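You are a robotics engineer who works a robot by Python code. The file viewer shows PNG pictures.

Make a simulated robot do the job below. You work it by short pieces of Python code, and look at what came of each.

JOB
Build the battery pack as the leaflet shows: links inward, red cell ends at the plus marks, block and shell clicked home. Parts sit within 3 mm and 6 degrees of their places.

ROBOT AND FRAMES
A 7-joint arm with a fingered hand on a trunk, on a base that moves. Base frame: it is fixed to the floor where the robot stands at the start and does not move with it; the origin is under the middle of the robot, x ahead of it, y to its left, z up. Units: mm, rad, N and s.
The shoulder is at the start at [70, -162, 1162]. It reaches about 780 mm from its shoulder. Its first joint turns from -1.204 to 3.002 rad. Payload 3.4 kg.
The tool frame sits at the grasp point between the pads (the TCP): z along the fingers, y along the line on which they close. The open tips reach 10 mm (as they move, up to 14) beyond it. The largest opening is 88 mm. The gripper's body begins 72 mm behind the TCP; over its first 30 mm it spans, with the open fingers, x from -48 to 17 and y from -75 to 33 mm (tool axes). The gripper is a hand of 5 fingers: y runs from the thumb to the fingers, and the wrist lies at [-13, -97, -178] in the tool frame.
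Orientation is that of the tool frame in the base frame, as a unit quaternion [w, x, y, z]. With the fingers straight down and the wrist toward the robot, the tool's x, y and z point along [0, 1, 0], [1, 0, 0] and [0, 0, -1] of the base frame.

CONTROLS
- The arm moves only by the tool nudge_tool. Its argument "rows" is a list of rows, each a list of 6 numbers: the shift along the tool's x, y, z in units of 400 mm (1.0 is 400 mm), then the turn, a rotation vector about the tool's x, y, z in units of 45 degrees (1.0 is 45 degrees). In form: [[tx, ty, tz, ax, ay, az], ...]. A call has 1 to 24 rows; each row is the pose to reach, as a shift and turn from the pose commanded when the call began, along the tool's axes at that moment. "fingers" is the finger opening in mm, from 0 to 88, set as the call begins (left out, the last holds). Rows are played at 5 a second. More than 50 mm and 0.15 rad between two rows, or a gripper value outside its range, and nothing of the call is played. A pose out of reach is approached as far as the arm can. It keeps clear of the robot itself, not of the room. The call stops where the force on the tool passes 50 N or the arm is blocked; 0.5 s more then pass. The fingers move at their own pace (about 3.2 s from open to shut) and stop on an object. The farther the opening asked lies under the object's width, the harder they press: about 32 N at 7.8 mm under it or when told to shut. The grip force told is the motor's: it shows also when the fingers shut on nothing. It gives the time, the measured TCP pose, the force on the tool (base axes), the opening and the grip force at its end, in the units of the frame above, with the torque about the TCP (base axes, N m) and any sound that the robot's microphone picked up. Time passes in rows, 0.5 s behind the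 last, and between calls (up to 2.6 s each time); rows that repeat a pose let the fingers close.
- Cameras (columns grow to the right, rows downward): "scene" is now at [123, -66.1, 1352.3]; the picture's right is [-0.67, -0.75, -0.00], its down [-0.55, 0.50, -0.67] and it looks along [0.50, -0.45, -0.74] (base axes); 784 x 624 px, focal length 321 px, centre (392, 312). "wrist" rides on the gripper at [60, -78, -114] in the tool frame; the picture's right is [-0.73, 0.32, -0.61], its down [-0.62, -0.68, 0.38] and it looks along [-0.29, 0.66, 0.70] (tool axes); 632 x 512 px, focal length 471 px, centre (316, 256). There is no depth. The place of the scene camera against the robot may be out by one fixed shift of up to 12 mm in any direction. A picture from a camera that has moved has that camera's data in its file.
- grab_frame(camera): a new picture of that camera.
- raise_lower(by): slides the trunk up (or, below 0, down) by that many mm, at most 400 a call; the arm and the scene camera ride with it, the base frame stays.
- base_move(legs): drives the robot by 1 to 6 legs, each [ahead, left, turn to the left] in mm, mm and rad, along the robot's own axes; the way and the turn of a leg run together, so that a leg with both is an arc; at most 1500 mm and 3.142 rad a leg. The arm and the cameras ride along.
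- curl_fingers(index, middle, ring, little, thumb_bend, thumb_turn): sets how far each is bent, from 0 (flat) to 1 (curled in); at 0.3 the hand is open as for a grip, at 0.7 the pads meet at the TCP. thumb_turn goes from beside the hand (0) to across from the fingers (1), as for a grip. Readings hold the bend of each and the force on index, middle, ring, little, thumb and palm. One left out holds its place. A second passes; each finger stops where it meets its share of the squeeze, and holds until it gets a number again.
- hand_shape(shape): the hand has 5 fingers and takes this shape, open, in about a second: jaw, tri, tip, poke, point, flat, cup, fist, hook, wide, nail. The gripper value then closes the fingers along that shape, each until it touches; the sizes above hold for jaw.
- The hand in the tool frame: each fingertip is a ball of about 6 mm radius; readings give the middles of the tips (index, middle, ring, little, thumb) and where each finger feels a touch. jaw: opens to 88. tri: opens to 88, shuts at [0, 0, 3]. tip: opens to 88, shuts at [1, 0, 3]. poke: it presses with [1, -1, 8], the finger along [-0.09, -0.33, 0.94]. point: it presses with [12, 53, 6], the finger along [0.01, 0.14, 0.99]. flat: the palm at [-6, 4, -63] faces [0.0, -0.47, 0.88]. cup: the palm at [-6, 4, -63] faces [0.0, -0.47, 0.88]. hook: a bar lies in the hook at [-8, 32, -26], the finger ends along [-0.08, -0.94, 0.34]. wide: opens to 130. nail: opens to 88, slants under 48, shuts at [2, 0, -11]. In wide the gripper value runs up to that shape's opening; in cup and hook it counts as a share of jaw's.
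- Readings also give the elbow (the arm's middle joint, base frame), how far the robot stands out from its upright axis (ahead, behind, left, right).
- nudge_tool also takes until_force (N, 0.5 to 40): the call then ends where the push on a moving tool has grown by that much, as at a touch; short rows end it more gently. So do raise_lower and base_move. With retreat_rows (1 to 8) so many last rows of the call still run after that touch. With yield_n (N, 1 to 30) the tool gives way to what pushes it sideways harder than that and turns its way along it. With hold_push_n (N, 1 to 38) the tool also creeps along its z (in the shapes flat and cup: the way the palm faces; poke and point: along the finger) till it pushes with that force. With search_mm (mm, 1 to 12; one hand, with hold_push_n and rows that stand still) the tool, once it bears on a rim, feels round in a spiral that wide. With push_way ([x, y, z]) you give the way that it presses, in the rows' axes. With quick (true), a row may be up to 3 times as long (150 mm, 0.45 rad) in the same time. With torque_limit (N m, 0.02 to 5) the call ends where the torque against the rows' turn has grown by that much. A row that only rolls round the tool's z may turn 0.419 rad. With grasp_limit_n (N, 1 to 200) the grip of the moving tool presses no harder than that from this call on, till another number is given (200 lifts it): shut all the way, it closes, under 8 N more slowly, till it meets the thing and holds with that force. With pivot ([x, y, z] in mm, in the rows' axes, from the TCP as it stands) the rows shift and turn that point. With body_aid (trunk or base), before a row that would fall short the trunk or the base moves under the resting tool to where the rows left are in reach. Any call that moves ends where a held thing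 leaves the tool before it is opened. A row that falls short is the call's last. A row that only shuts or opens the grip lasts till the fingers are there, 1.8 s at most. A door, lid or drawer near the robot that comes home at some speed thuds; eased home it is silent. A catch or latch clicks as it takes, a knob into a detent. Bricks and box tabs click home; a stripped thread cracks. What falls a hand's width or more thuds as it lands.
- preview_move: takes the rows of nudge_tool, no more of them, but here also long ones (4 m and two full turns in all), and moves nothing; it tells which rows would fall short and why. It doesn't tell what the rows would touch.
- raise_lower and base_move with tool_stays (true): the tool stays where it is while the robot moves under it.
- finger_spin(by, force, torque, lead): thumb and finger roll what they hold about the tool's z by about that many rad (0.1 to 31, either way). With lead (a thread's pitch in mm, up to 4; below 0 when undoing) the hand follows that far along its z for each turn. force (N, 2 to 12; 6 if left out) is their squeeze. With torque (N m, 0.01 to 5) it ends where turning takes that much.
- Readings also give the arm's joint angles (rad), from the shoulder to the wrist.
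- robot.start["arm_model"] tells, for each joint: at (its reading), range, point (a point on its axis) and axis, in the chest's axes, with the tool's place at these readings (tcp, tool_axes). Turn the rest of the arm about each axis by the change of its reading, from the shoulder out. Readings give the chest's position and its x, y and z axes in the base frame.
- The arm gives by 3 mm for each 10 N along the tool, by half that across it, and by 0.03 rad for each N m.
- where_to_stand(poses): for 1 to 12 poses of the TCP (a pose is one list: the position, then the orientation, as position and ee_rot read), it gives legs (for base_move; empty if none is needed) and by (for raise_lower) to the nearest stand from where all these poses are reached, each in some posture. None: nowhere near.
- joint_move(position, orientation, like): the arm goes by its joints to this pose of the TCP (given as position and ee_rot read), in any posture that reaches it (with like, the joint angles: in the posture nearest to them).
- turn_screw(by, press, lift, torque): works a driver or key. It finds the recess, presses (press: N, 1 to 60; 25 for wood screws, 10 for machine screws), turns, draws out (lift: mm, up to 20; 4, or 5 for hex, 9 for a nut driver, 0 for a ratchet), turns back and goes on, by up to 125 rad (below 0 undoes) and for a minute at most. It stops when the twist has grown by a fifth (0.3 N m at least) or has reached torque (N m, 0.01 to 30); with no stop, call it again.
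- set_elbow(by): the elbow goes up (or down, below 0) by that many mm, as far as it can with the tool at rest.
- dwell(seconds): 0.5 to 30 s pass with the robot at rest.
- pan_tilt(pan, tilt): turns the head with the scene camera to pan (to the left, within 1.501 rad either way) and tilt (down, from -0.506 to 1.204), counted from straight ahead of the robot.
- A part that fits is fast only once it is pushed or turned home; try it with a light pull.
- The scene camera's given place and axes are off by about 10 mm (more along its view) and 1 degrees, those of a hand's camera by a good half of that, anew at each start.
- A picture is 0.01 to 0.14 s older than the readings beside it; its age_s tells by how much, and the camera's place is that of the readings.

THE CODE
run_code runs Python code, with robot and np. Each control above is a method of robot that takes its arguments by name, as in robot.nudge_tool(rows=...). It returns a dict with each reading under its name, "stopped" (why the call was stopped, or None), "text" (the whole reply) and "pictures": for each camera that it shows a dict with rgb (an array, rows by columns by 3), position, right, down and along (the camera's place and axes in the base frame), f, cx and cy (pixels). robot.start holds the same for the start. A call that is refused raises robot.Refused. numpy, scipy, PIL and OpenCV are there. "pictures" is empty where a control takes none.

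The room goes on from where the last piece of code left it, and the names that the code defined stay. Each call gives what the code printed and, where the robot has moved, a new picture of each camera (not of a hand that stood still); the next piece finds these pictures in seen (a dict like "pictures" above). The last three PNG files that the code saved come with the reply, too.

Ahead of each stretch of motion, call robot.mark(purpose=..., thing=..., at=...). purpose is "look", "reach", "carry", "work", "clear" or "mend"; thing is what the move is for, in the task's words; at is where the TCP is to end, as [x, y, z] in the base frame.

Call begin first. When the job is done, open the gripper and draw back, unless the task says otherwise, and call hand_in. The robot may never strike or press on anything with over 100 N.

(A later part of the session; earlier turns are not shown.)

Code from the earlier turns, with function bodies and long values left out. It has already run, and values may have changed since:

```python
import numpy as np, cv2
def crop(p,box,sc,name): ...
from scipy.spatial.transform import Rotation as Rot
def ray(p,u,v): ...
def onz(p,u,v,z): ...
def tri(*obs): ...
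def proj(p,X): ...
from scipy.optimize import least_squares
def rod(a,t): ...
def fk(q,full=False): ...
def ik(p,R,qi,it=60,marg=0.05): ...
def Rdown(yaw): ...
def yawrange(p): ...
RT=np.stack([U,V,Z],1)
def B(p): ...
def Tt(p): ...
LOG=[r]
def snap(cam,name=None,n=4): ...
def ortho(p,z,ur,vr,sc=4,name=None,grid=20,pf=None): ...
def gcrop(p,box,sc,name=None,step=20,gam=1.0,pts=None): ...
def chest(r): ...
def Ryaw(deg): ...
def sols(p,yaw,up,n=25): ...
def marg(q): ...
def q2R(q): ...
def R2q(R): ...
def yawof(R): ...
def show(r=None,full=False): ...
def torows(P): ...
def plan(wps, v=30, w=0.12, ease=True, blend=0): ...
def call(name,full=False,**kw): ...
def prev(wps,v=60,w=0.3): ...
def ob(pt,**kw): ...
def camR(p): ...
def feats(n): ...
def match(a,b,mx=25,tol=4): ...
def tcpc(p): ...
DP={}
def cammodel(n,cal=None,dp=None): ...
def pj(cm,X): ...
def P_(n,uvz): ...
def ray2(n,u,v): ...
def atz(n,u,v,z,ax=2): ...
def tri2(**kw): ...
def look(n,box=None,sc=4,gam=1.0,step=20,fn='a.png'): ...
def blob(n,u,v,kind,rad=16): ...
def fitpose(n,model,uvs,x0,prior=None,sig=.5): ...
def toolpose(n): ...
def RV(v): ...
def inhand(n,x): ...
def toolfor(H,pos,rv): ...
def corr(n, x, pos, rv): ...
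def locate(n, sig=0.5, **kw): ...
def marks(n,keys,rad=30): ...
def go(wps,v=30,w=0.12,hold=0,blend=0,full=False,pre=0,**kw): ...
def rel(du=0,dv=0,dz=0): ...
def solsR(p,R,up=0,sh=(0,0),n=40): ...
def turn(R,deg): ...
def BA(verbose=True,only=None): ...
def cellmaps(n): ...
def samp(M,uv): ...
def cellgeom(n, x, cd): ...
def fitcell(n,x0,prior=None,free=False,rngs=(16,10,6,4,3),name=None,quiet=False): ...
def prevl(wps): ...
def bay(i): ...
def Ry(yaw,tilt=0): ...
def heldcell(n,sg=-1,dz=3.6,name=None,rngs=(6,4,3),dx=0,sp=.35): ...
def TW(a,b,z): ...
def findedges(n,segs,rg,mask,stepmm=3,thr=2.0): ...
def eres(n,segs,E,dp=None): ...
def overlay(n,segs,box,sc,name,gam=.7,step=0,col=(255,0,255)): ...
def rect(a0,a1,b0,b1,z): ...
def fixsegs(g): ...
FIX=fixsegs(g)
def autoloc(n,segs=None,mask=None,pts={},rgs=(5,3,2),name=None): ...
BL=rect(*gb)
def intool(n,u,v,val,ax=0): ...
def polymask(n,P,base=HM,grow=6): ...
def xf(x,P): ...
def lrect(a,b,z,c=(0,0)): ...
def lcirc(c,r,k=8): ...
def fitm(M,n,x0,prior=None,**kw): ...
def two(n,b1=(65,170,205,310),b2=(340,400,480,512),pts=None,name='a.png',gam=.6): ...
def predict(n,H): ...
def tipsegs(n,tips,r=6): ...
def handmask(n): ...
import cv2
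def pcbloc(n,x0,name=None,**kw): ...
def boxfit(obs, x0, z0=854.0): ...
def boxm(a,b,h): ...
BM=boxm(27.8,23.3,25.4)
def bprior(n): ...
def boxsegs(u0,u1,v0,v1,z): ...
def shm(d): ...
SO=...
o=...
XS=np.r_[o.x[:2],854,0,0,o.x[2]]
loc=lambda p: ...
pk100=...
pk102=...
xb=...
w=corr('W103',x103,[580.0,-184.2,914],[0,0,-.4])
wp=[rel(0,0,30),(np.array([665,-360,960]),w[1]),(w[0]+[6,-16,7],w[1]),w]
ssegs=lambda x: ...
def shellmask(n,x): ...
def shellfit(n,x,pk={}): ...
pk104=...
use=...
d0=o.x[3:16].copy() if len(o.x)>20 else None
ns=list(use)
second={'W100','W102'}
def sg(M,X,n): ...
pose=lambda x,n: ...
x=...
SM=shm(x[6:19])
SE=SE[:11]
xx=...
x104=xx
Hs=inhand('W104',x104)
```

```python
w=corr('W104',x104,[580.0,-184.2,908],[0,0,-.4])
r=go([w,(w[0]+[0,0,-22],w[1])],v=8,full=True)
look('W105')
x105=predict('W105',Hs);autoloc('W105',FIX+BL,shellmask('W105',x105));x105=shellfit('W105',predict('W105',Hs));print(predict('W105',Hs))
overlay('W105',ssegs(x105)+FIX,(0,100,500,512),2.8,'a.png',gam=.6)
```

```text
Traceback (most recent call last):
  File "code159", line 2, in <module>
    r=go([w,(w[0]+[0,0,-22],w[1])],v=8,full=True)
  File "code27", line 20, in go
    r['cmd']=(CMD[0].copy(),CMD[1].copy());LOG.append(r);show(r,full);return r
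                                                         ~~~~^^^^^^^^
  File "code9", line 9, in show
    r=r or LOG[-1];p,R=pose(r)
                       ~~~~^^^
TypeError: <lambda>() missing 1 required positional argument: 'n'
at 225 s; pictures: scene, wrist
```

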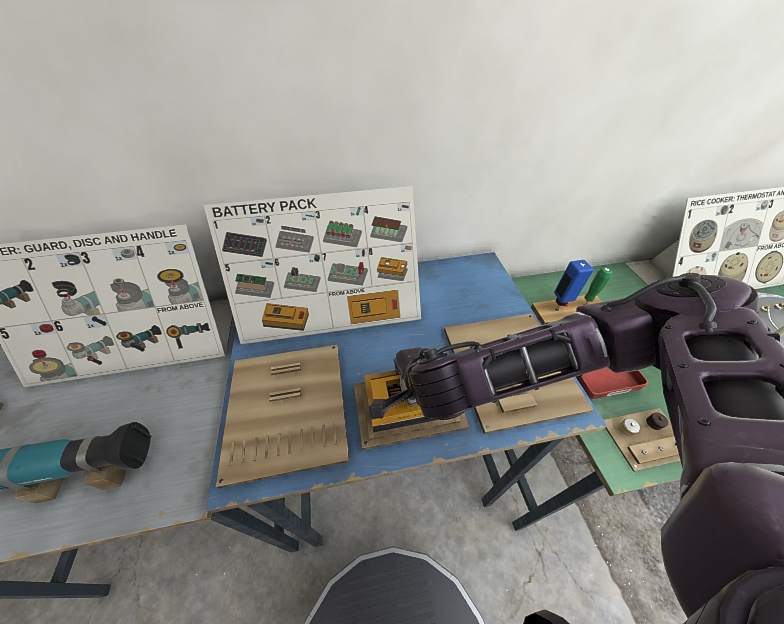

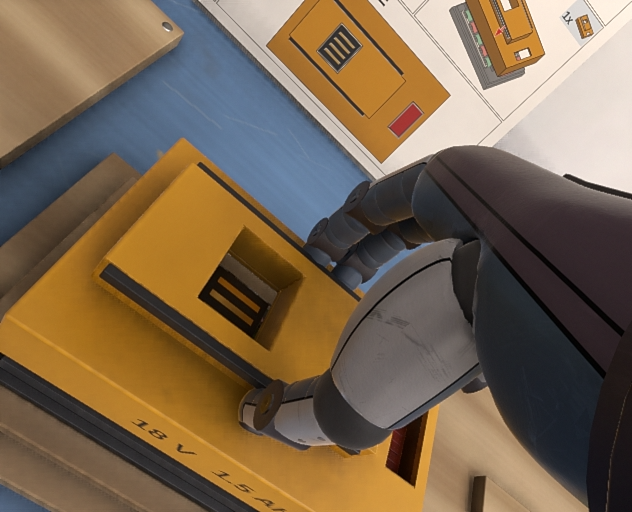

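```python
def pose(r):
    q=r['ee_rot'];return np.array(r['position'],float),Rot.from_quat([q[1],q[2],q[3],q[0]]).as_matrix()
show(LOG[-1],True)
look('W105')
x105=predict('W105',Hs);autoloc('W105',FIX+BL,shellmask('W105',x105));x105=shellfit('W105',predict('W105',Hs));print(predict('W105',Hs))
TR=[(np.array([537.3,-109.6,865.5]),np.array([536.3,-258.4,865.5])),(np.array([540.8,-113.,871.7]),np.array([539.8,-255.1,871.7]))]
overlay('W105',ssegs(x105)+TR,(0,100,500,512),2.8,'a.png',gam=.6)
```

```text
t 224.9 uvz [ 581.96 -178.47  919.4 ] cmd [ 583.44 -178.87  921.4 ] yaw -0.2 zax [   0.8    0.2 -100. ] F [-0.19 -0.3  -0.2 ] w 37.5 ff [16.4, 20.6, 0.1, 0.1, 31.5, 0.1] stop None
    touch : [[8.5, 26.3, 1.0], [-8.1, 26.5, 3.2], None, None, [1.2, -27.5, 2.1]]
    joints allow a turn about the tool's z of : [1.047, -1.047]
    tips [[8.3, 26.3, 2.9], [-7.1, 26.8, 3.4], [-21.6, -4.5, -54.6], [-30.4, -5.5, -59.0], [-0.4, -29.0, 2.4]] q [1.262, 0.819, -1.908, 2.255, 0.356, -1.344, 1.737] M [-0.    0.01 -0.02] trunk [-749.0, 191.0]
W105 camTCP [ 582.1  -180.52  919.8 ] yaw -0.19 zax [   1.     0.3 -100. ]
loc W105 [0.48 0.93 0.74] [ 0.01 -0.01  0.09] inl 115 / 127 pts [] TCP [ 582.58 -179.59  920.54]
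shell [ 581.75 -182.94  884.17   -0.21   -0.13    0.16] inl 105 105
 NLb,NRb,NLt,FLt [[538.4, -108.6, 883.8], [538.8, -257.6, 884.3], [538.3, -108.5, 912.3], [624.7, -108.2, 912.5]]
[ 580.97 -182.81  884.5    -0.14    0.18   -0.34]
at 225 s; pictures: a.png
```

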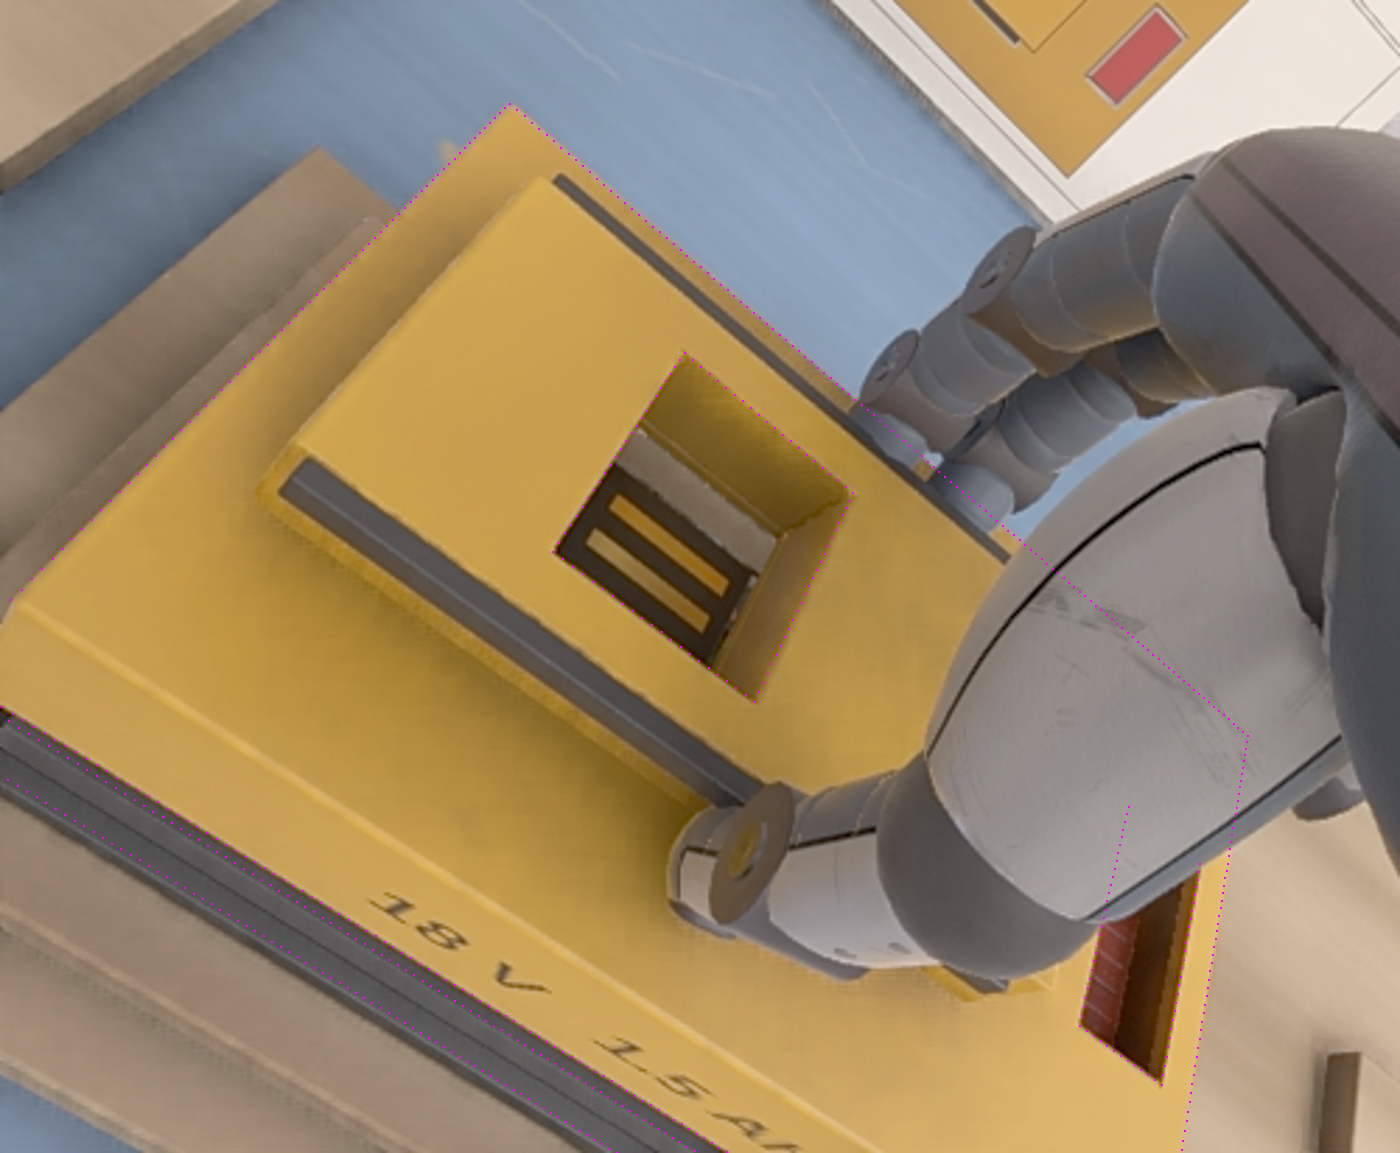

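```python
print(atz('W105',267.7,304,907.3),xf(xb,np.array([BM['FRt']])))
Hs=inhand('W105',x105)
w=corr('W105',x105,[580.0,-184.15,883.5],[0,0,-.4])
r=go([w,(w[0]+[0,0,-9],w[1])],v=2.3,until_force=3,full=True)
look('W106')
x106=predict('W106',Hs);autoloc('W106',FIX+BL,shellmask('W106',x106));x106=shellfit('W106',predict('W106',Hs));print(predict('W106',Hs))
overlay('W106',ssegs(x106)+TR,(0,100,500,512),2.8,'a.png',gam=.6)
```

```text
[ 593.33 -169.65  907.3 ] [[ 592.49 -169.91  908.3 ]]
t 226.5 uvz [ 579.52 -179.87  909.9 ] cmd [ 581.81 -180.23  911.74] yaw -0.8 zax [   1.1    0.5 -100. ] F [ 0.44 -0.25 -0.2 ] w 37.5 ff [16.4, 20.6, 0.0, 0.0, 31.5, 0.1] stop None
    touch : [[8.3, 25.8, 1.1], [-8.4, 26.2, 3.8], None, None, [1.6, -27.4, 1.3]]
    joints allow a turn about the tool's z of : [1.047, -1.047]
    tips [[8.3, 26.3, 2.9], [-7.1, 26.8, 3.4], [-21.6, -4.5, -54.6], [-30.4, -5.5, -59.0], [-0.4, -29.0, 2.4]] q [1.234, 0.819, -1.913, 2.239, 0.328, -1.337, 1.749] M [-0.01 -0.    0.01] trunk [-749.0, 191.0]
W106 camTCP [ 580.98 -181.39  911.02] yaw -0.74 zax [   1.     0.1 -100. ]
loc W106 [-0.08  0.17  0.26] [ 0.01 -0.    0.15] inl 119 / 131 pts [] TCP [ 580.9  -181.22  911.28]
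shell [ 580.02 -184.62  874.93   -0.3    -0.19   -0.36] inl 105 105
 NLb,NRb,NLt,FLt [[537.3, -109.9, 874.4], [536.4, -258.8, 875.2], [537.2, -109.7, 902.9], [623.6, -110.2, 903.2]]
[ 580.04 -184.62  874.92   -0.31   -0.14   -0.33]
at 227 s; pictures: scene, wrist, a.png
```

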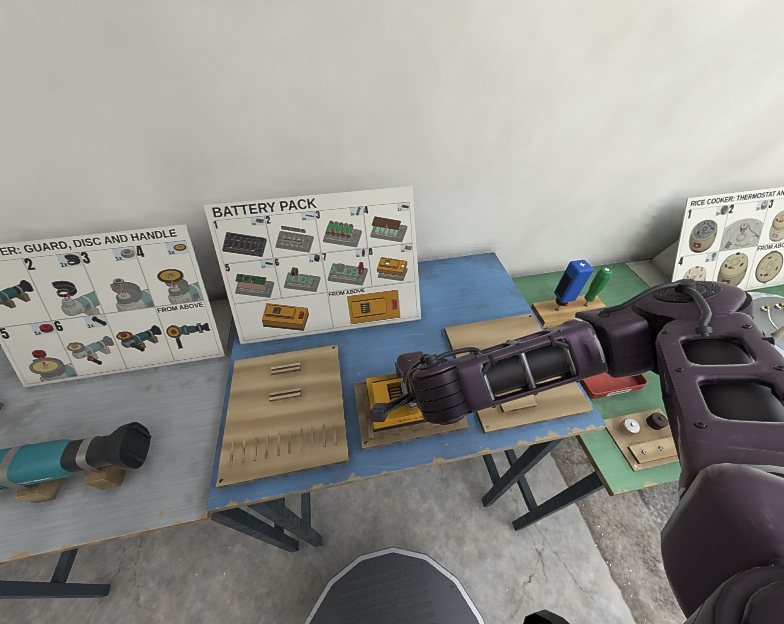

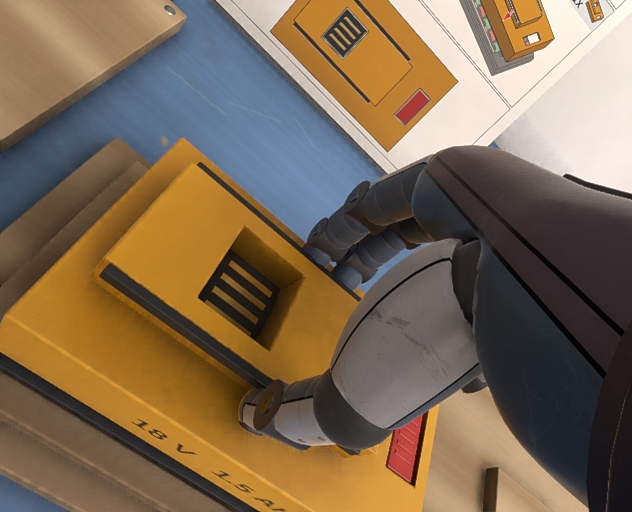

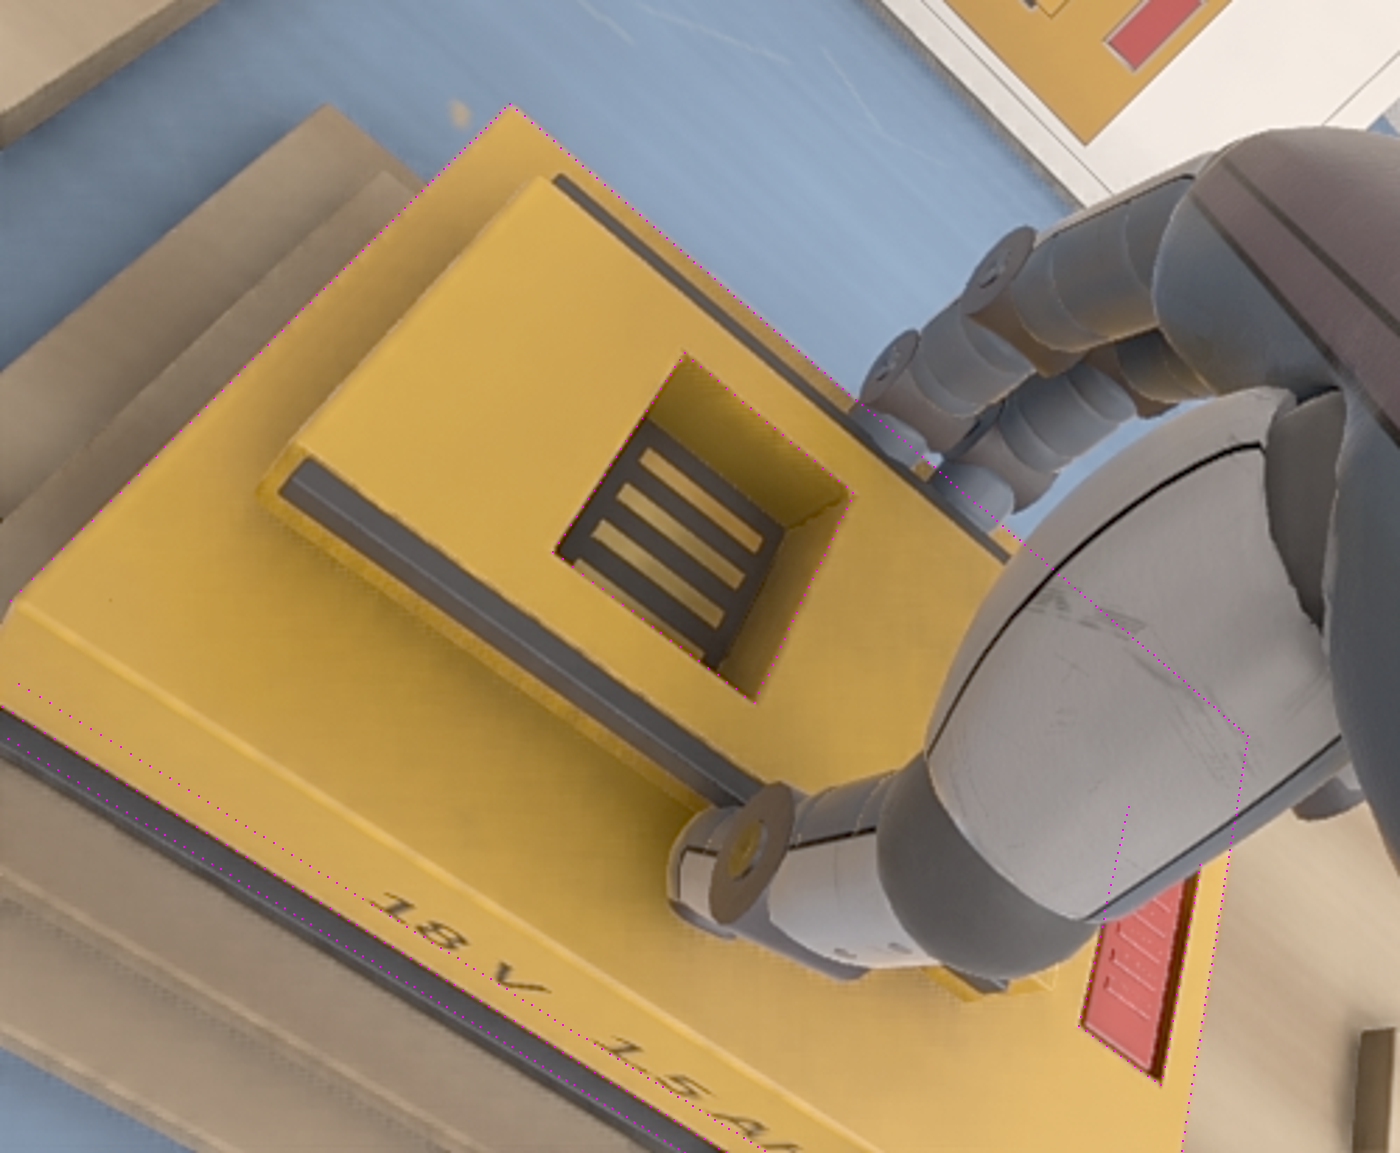

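```python
w=corr('W106',x106,[580.0,-184.25,873.5],[0,0,-.38])
r=go([w,(w[0]+[0,0,-9],w[1])],v=2.2,until_force=5,full=True)
look('W107')
x107=predict('W107',Hs);autoloc('W107',FIX+BL,shellmask('W107',x107));x107=shellfit('W107',predict('W107',Hs));print(predict('W107',Hs))
overlay('W107',ssegs(x107)+TR[:1],(0,100,500,512),2.8,'a.png',gam=.6)
```

```text
t 228.5 uvz [ 579.98 -179.45  901.4 ] cmd [ 581.91 -180.05  903.3 ] yaw -0.5 zax [   0.2    1.3 -100. ] F [ 0.08 -0.18 -2.3 ] w 37.4 ff [16.3, 21.5, 0.1, 0.1, 29.5, 0.0] stop stopped in row 6: the force on the tool changed by as much as was asked; the commanded pose now lies on the row's line, as far along as the tool got
    touch : [[7.9, 26.1, 1.0], [-8.7, 24.9, 2.4], None, None, [0.7, -26.5, 0.4]]
    joints allow a turn about the tool's z of : [0.175, -1.222]
    heard : snap
    stopped in row 6 : the force on the tool changed by as much as was asked; the commanded pose now lies on the row's line, as far along as the tool got
    tips [[8.3, 26.3, 2.9], [-7.1, 26.8, 3.4], [-21.6, -4.5, -54.6], [-30.4, -5.5, -59.0], [0.7, -28.8, 2.2]] q [1.236, 0.815, -1.939, 2.217, 0.316, -1.302, 1.768] M [-0.05 -0.02  0.05] trunk [-749.0, 191.0]
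W107 camTCP [ 581.88 -181.67  902.31] yaw -0.56 zax [   0.2    1.2 -100. ]
loc W107 [-0.84  0.12  0.1 ] [0.   0.01 0.07] inl 120 / 131 pts [] TCP [ 581.04 -181.55  902.41]
shell [ 579.67 -184.4   866.2    -0.14    0.33   -0.91] inl 101 101
 NLb,NRb,NLt,FLt [[537.7, -109.2, 866.3], [535.3, -258.2, 866.6], [537.8, -109.2, 894.7], [624.2, -110.5, 894.2]]
[ 579.88 -184.56  866.02    0.32    0.35   -0.22]
at 228 s; pictures: scene, wrist, a.png
```

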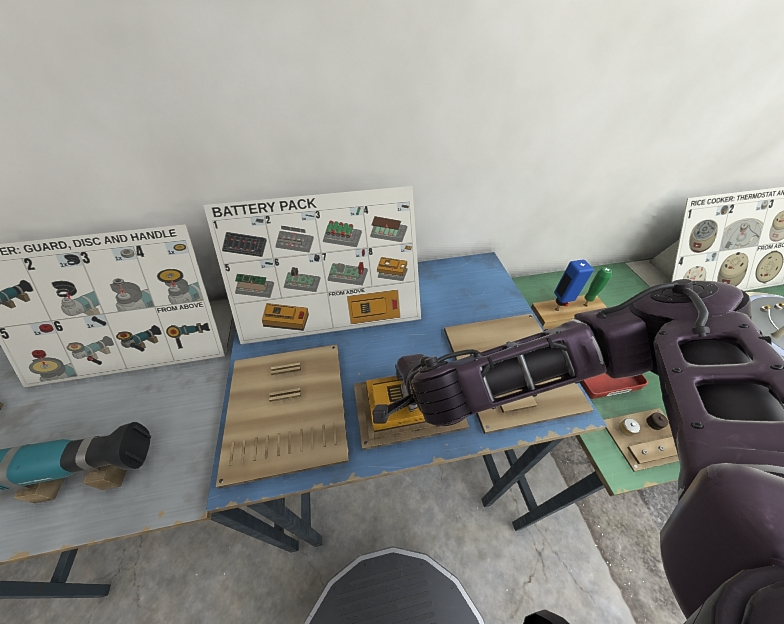

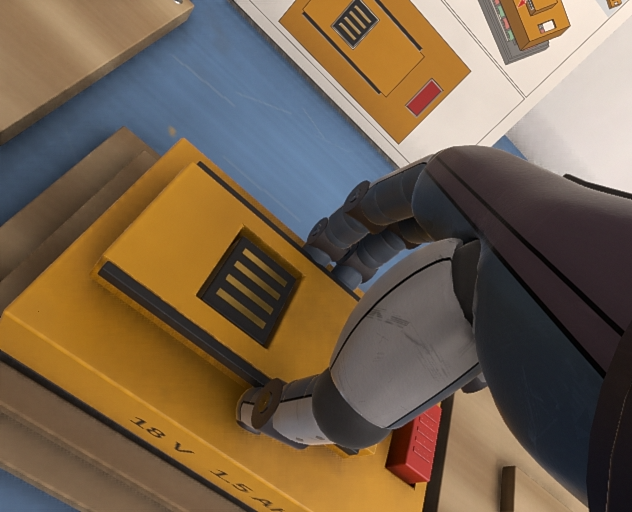

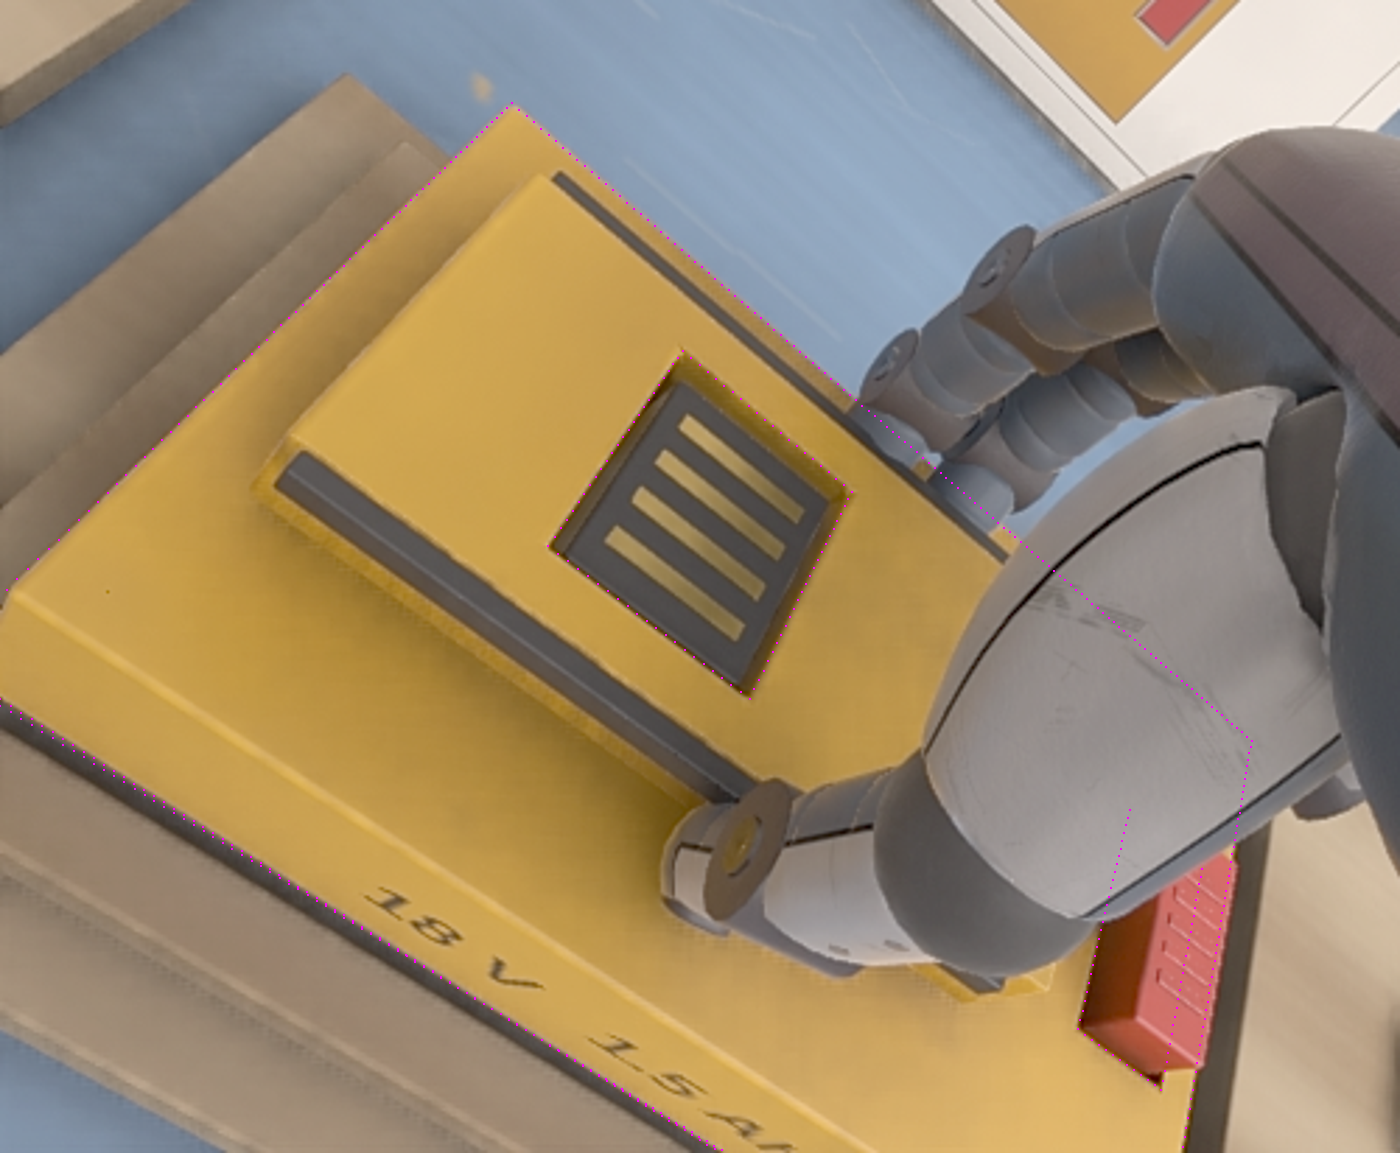

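```python
r=call('dwell',seconds=0.5)
robot.mark(purpose='work',thing='yellow shell',at=B([581.5,-180,902]).tolist())
r=go([rel(0,0,-7)],v=1.8,until_force=20,full=True)
look('W108')
x108=predict('W108',Hs);autoloc('W108',FIX+BL,shellmask('W108',x108));x108=shellfit('W108',x107)
overlay('W108',[],(0,100,500,512),2.8,'a.png',gam=.6)
```

```text
t 229.0 uvz [ 579.94 -179.36  901.4 ] cmd [ 581.91 -180.05  903.3 ] yaw -0.6 zax [   0.2    1.3 -100. ] F [ 1.3  -0.96 -0.9 ] w 37.4 ff [16.3, 21.5, 0.0, 0.0, 29.4, 0.0] stop None
    mean force : [0.47, -0.45, -1.33]
    touch : [[8.1, 26.6, 1.2], [-7.8, 24.9, 3.3], None, None, [1.3, -27.1, 0.0]]
t 230.1 uvz [ 580.05 -179.09  901.3 ] cmd [ 581.91 -180.05  896.3 ] yaw -0.6 zax [   0.3    1.5 -100. ] F [-1.33 -2.44 12.3 ] w 37.6 ff [17.6, 22.4, 0.1, 0.0, 38.5, 0.1] stop None
    touch : [[7.9, 26.2, 2.4], [-9.2, 24.9, 4.3], None, None, [2.3, -28.3, 1.7]]
    joints allow a turn about the tool's z of : [0.175, -1.222]
    tips [[8.3, 26.3, 2.9], [-8.0, 27.0, 3.2], [-21.6, -4.5, -54.6], [-30.4, -5.5, -59.0], [0.7, -28.8, 2.2]] q [1.232, 0.813, -1.937, 2.21, 0.314, -1.299, 1.766] M [-0.01  0.22  0.02] trunk [-749.0, 191.0]
W108 camTCP [ 581.9  -181.39  902.07] yaw -0.59 zax [   0.4    1.3 -100. ]
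loc W108 [-0.83  0.09  0.15] [0.   0.   0.08] inl 123 / 131 pts [] TCP [ 581.06 -181.3   902.22]
shell [ 579.59 -184.31  866.11   -0.14    0.31   -0.96] inl 101 101
 NLb,NRb,NLt,FLt [[537.7, -109.1, 866.2], [535.2, -258.1, 866.5], [537.8, -109.0, 894.6], [624.2, -110.5, 894.2]]
at 230 s; pictures: scene, wrist, a.png
```

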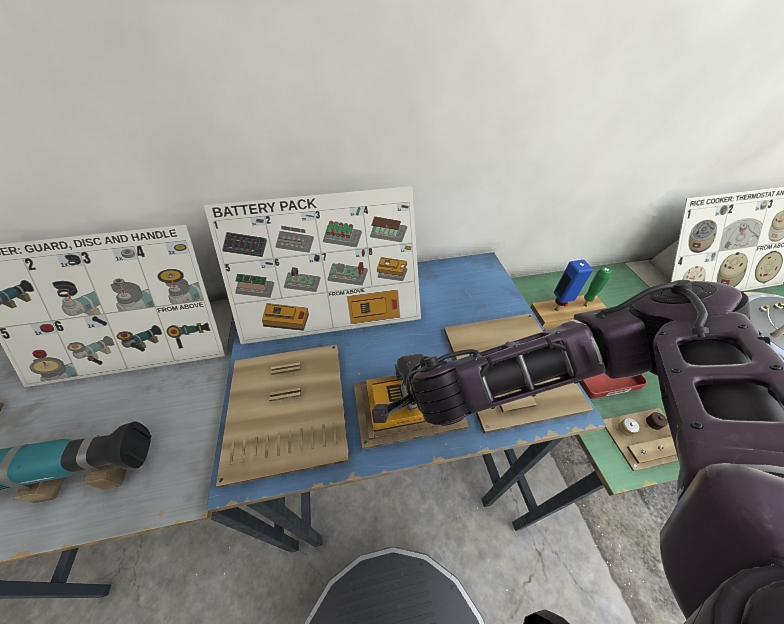

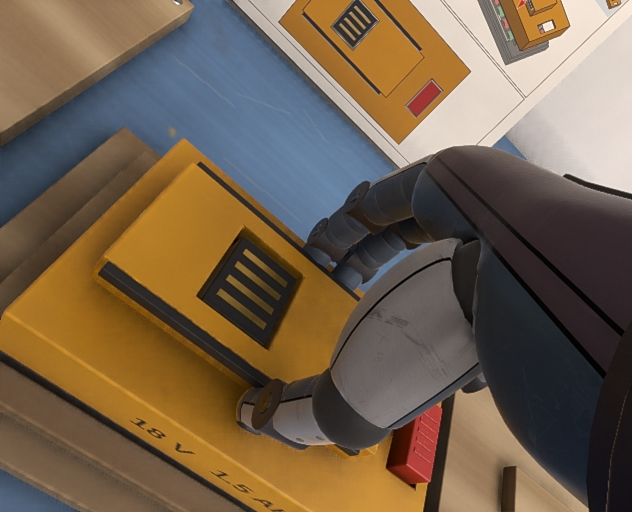

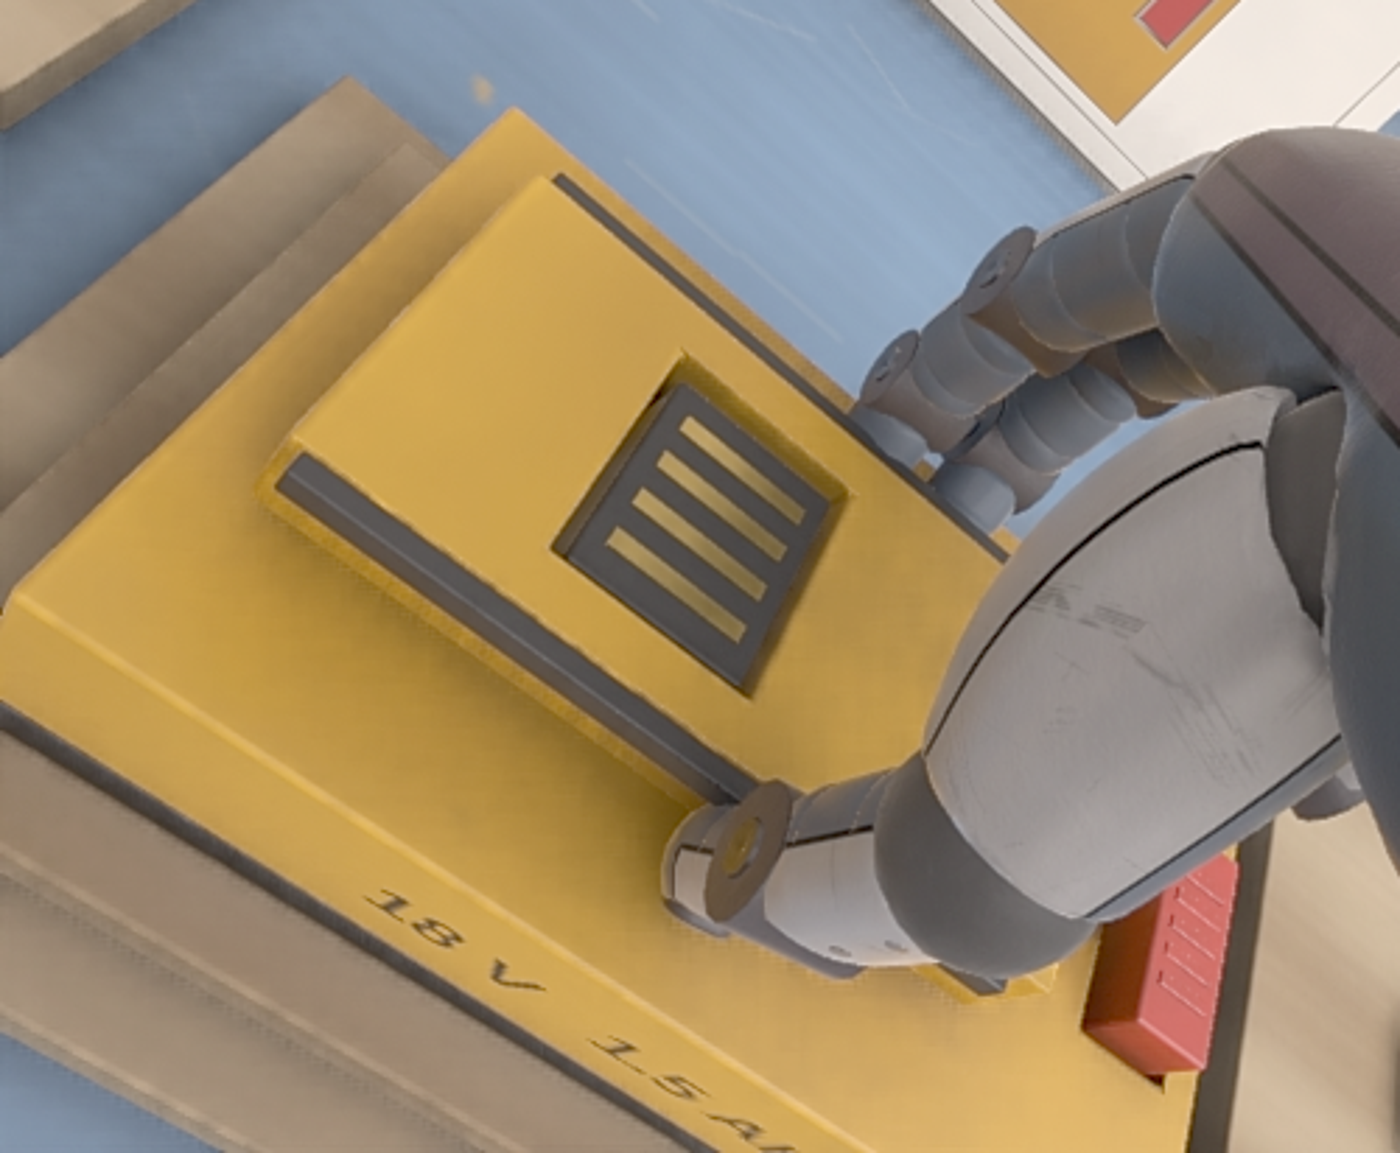

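```python
r=go([rel(0,0,9.6)],v=2.5,hold=2,full=True)
look('W109')
x109=predict('W109',Hs);autoloc('W109',FIX+BL,shellmask('W109',x109));x109=shellfit('W109',x109)
overlay('W109',[],(0,100,500,512),2.8,'a.png',gam=.6)
```

```text
t 231.6 uvz [ 580.31 -180.18  903.7 ] cmd [ 581.91 -180.05  905.9 ] yaw -0.6 zax [  -0.1    1.3 -100. ] F [-0.17  0.14 -5.8 ] w 37.6 ff [16.1, 20.9, 0.0, 0.0, 27.6, 0.1] stop None
    mean force : [0.15, -0.63, -4.73]
    touch : [[7.7, 26.1, 1.3], [-8.0, 25.2, 2.5], None, None, [0.6, -26.0, 0.0]]
    joints allow a turn about the tool's z of : [0.175, -1.222]
    tips [[8.3, 26.3, 2.9], [-6.4, 27.5, 3.0], [-21.6, -4.5, -54.6], [-30.4, -5.5, -59.0], [0.7, -28.8, 2.2]] q [1.234, 0.815, -1.932, 2.22, 0.319, -1.307, 1.763] M [-0.04 -0.03 -0.01] trunk [-749.0, 191.0]
W109 camTCP [ 581.72 -181.32  902.49] yaw -0.74 zax [   0.1    1.3 -100. ]
loc W109 [-0.72  0.14  0.78] [0.01 0.   0.24] inl 118 / 133 pts [] TCP [ 580.99 -181.18  903.28]
shell [ 579.65 -183.69  866.97    0.23    0.37   -0.65] inl 101 101
 NLb,NRb,NLt,FLt [[537.3, -108.7, 867.5], [535.6, -257.7, 866.9], [537.5, -108.8, 896.0], [623.9, -109.8, 895.5]]
at 232 s; pictures: scene, wrist, a.png
```

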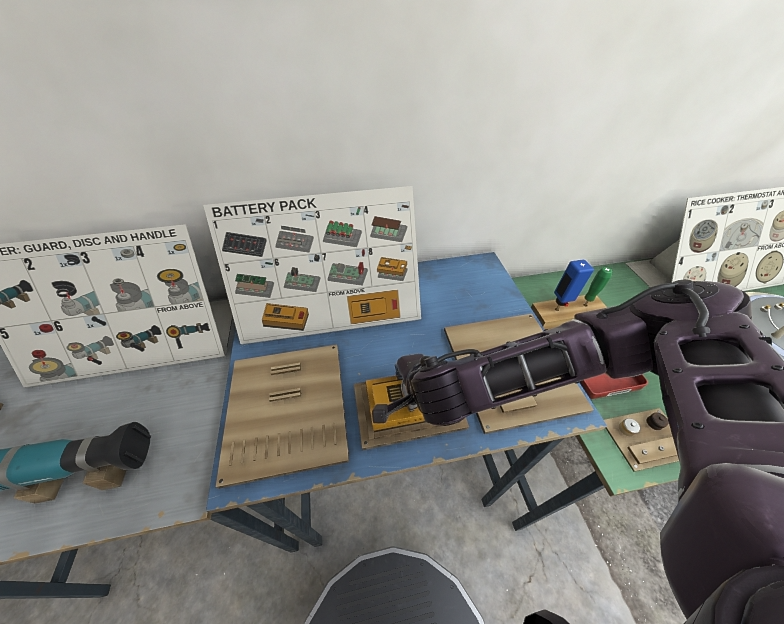

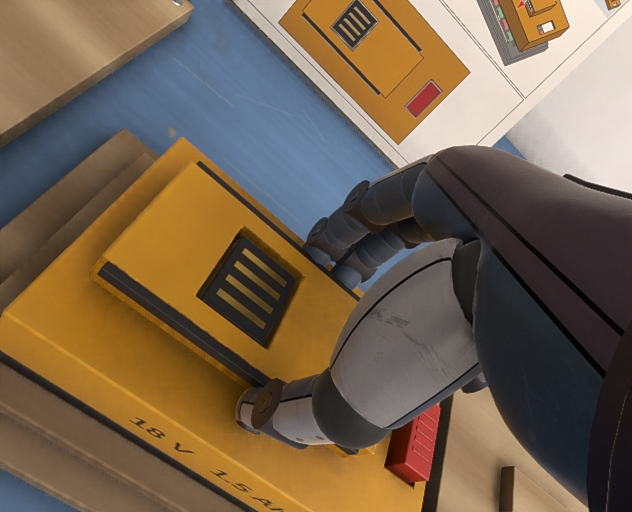

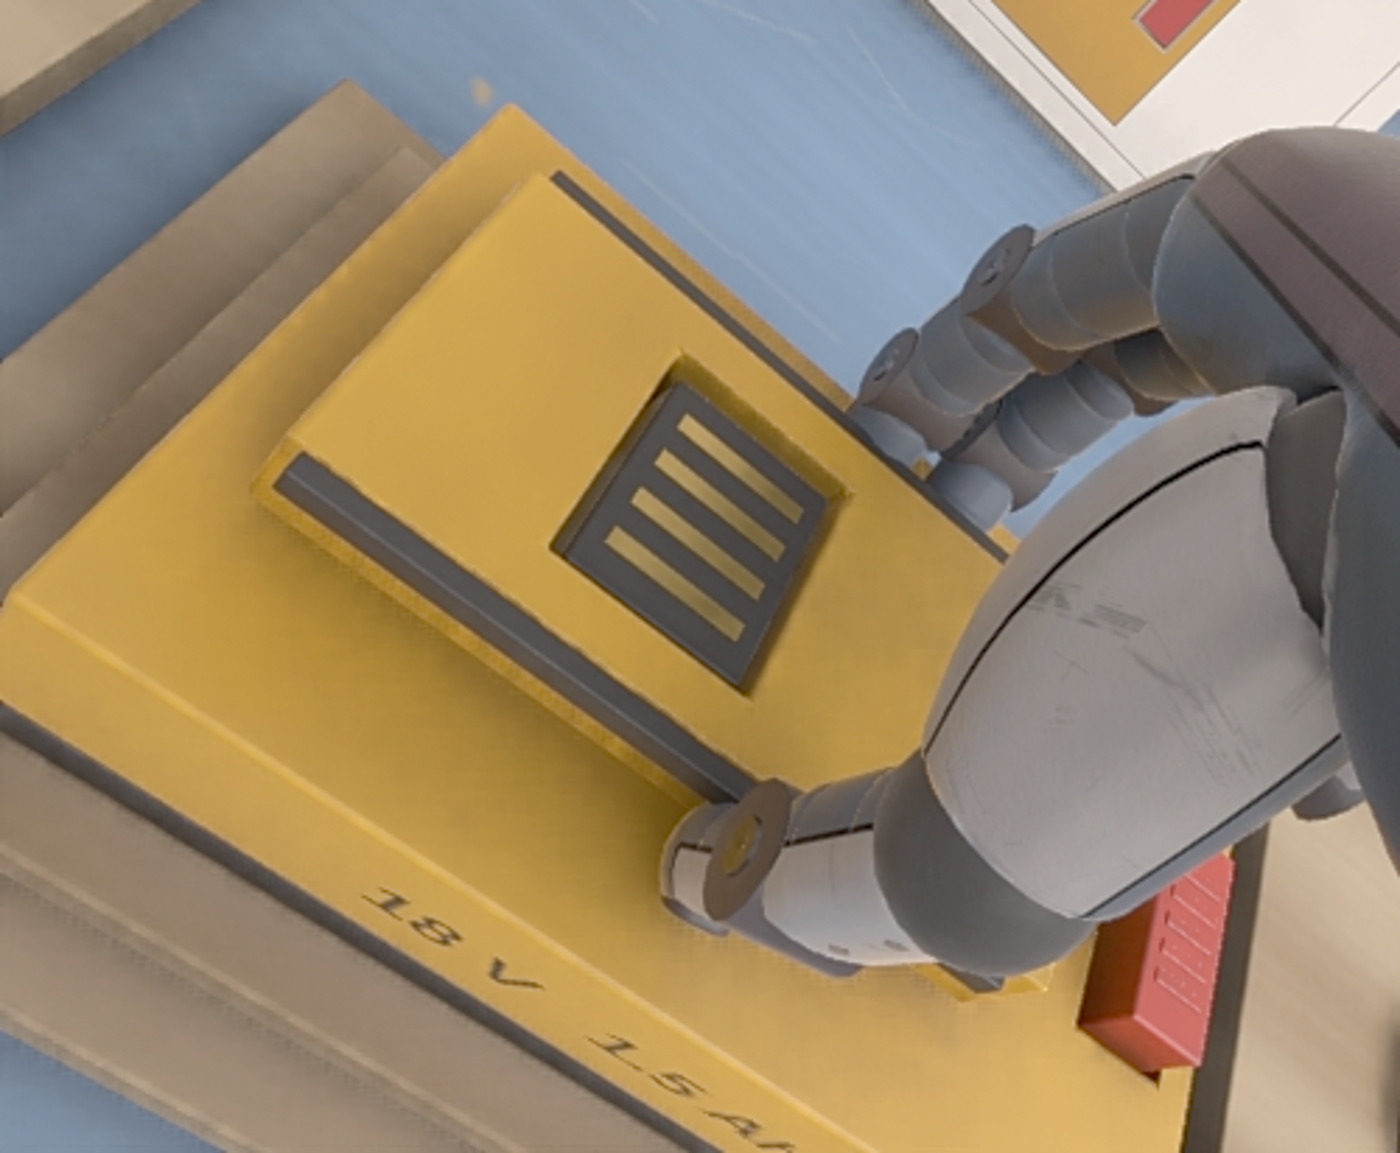

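```python
r=go([rel(0,0,-3.2)],v=3.3)
robot.mark(purpose='clear',thing='battery pack',at=B([540,-290,1020]).tolist())
r=go([rel(0,0,2.4)],v=1.2,pre=1,fingers=68,full=True)
assert max(r['finger forces'])<6
r=go([rel(0,0,35),((545,-290,1015),0)],v=24,blend=.7,fingers=74,full=True)
look('W110',(0,100,500,512),2.8,.7)
s=snap('scene','S110');gcrop(s,(330,280,500,460),7,'b.png',20,.8)
```

```text
t 232.2 uvz [ 580.88 -179.49  900.9 ] cmd [ 581.91 -180.05  902.7 ] yaw -0.8 zax [   0.4    1.4 -100. ] F [-0.56  0.52 -2.2 ] w 37.6 ff [15.6, 23.5, 0.0, 0.0, 28.3, 0.0] stop None
    touch : [[7.8, 26.3, 0.0], [-8.1, 25.3, 3.3], None, None, [0.9, -26.7, -0.6]]
    joints allow a turn about the tool's z of : [0.175, -1.222]
t 234.0 uvz [ 578.62 -179.83  903.8 ] cmd [ 581.91 -180.05  905.1 ] yaw -0.6 zax [   0.2    1.3 -100. ] F [-0.69 -0.41  0.2 ] w 66.3 ff [0.1, 0.1, 0.0, 0.2, 0.0, 0.0] stop None
    joints allow a turn about the tool's z of : [0.175, -1.047]
    tips [[7.0, 39.5, 3.1], [-7.7, 39.8, 4.5], [-20.7, -5.3, -46.9], [-31.0, -7.0, -52.2], [0.4, -41.4, 2.4]] q [1.234, 0.817, -1.929, 2.224, 0.321, -1.309, 1.763] M [0.02 0.01 0.  ] trunk [-749.0, 191.0]
t 236.2 uvz [ 546.55 -282.83 1008.  ] cmd [ 545. -290. 1015.] yaw -0.2 zax [  -0.1    0.6 -100. ] F [-0.68 -0.19  0.6 ] w 73.9 ff [0.0, 0.0, 0.0, 0.0, 0.0, 0.0] stop None
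    out of reach, approached as far as the arm can : row 9 (row 9: joint 4 at its end (1 is at the shoulder); short by 11.0 mm and 0.0 rad)
    joints allow a turn about the tool's z of : [0.0, -4.189]
    tips [[8.5, 43.3, 2.9], [-7.0, 43.0, 4.0], [-20.7, -5.3, -46.9], [-31.0, -7.0, -52.2], [-0.1, -43.9, 1.6]] q [1.496, 1.333, -1.864, 2.513, 0.607, -1.204, 1.414] M [-0.02  0.01 -0.01] trunk [-749.0, 191.0]
W110 camTCP [ 547.06 -283.86 1009.08] yaw -0.16 zax [  -0.2    0.1 -100. ]
at 236 s; pictures: scene, wrist, a.png, b.png
```

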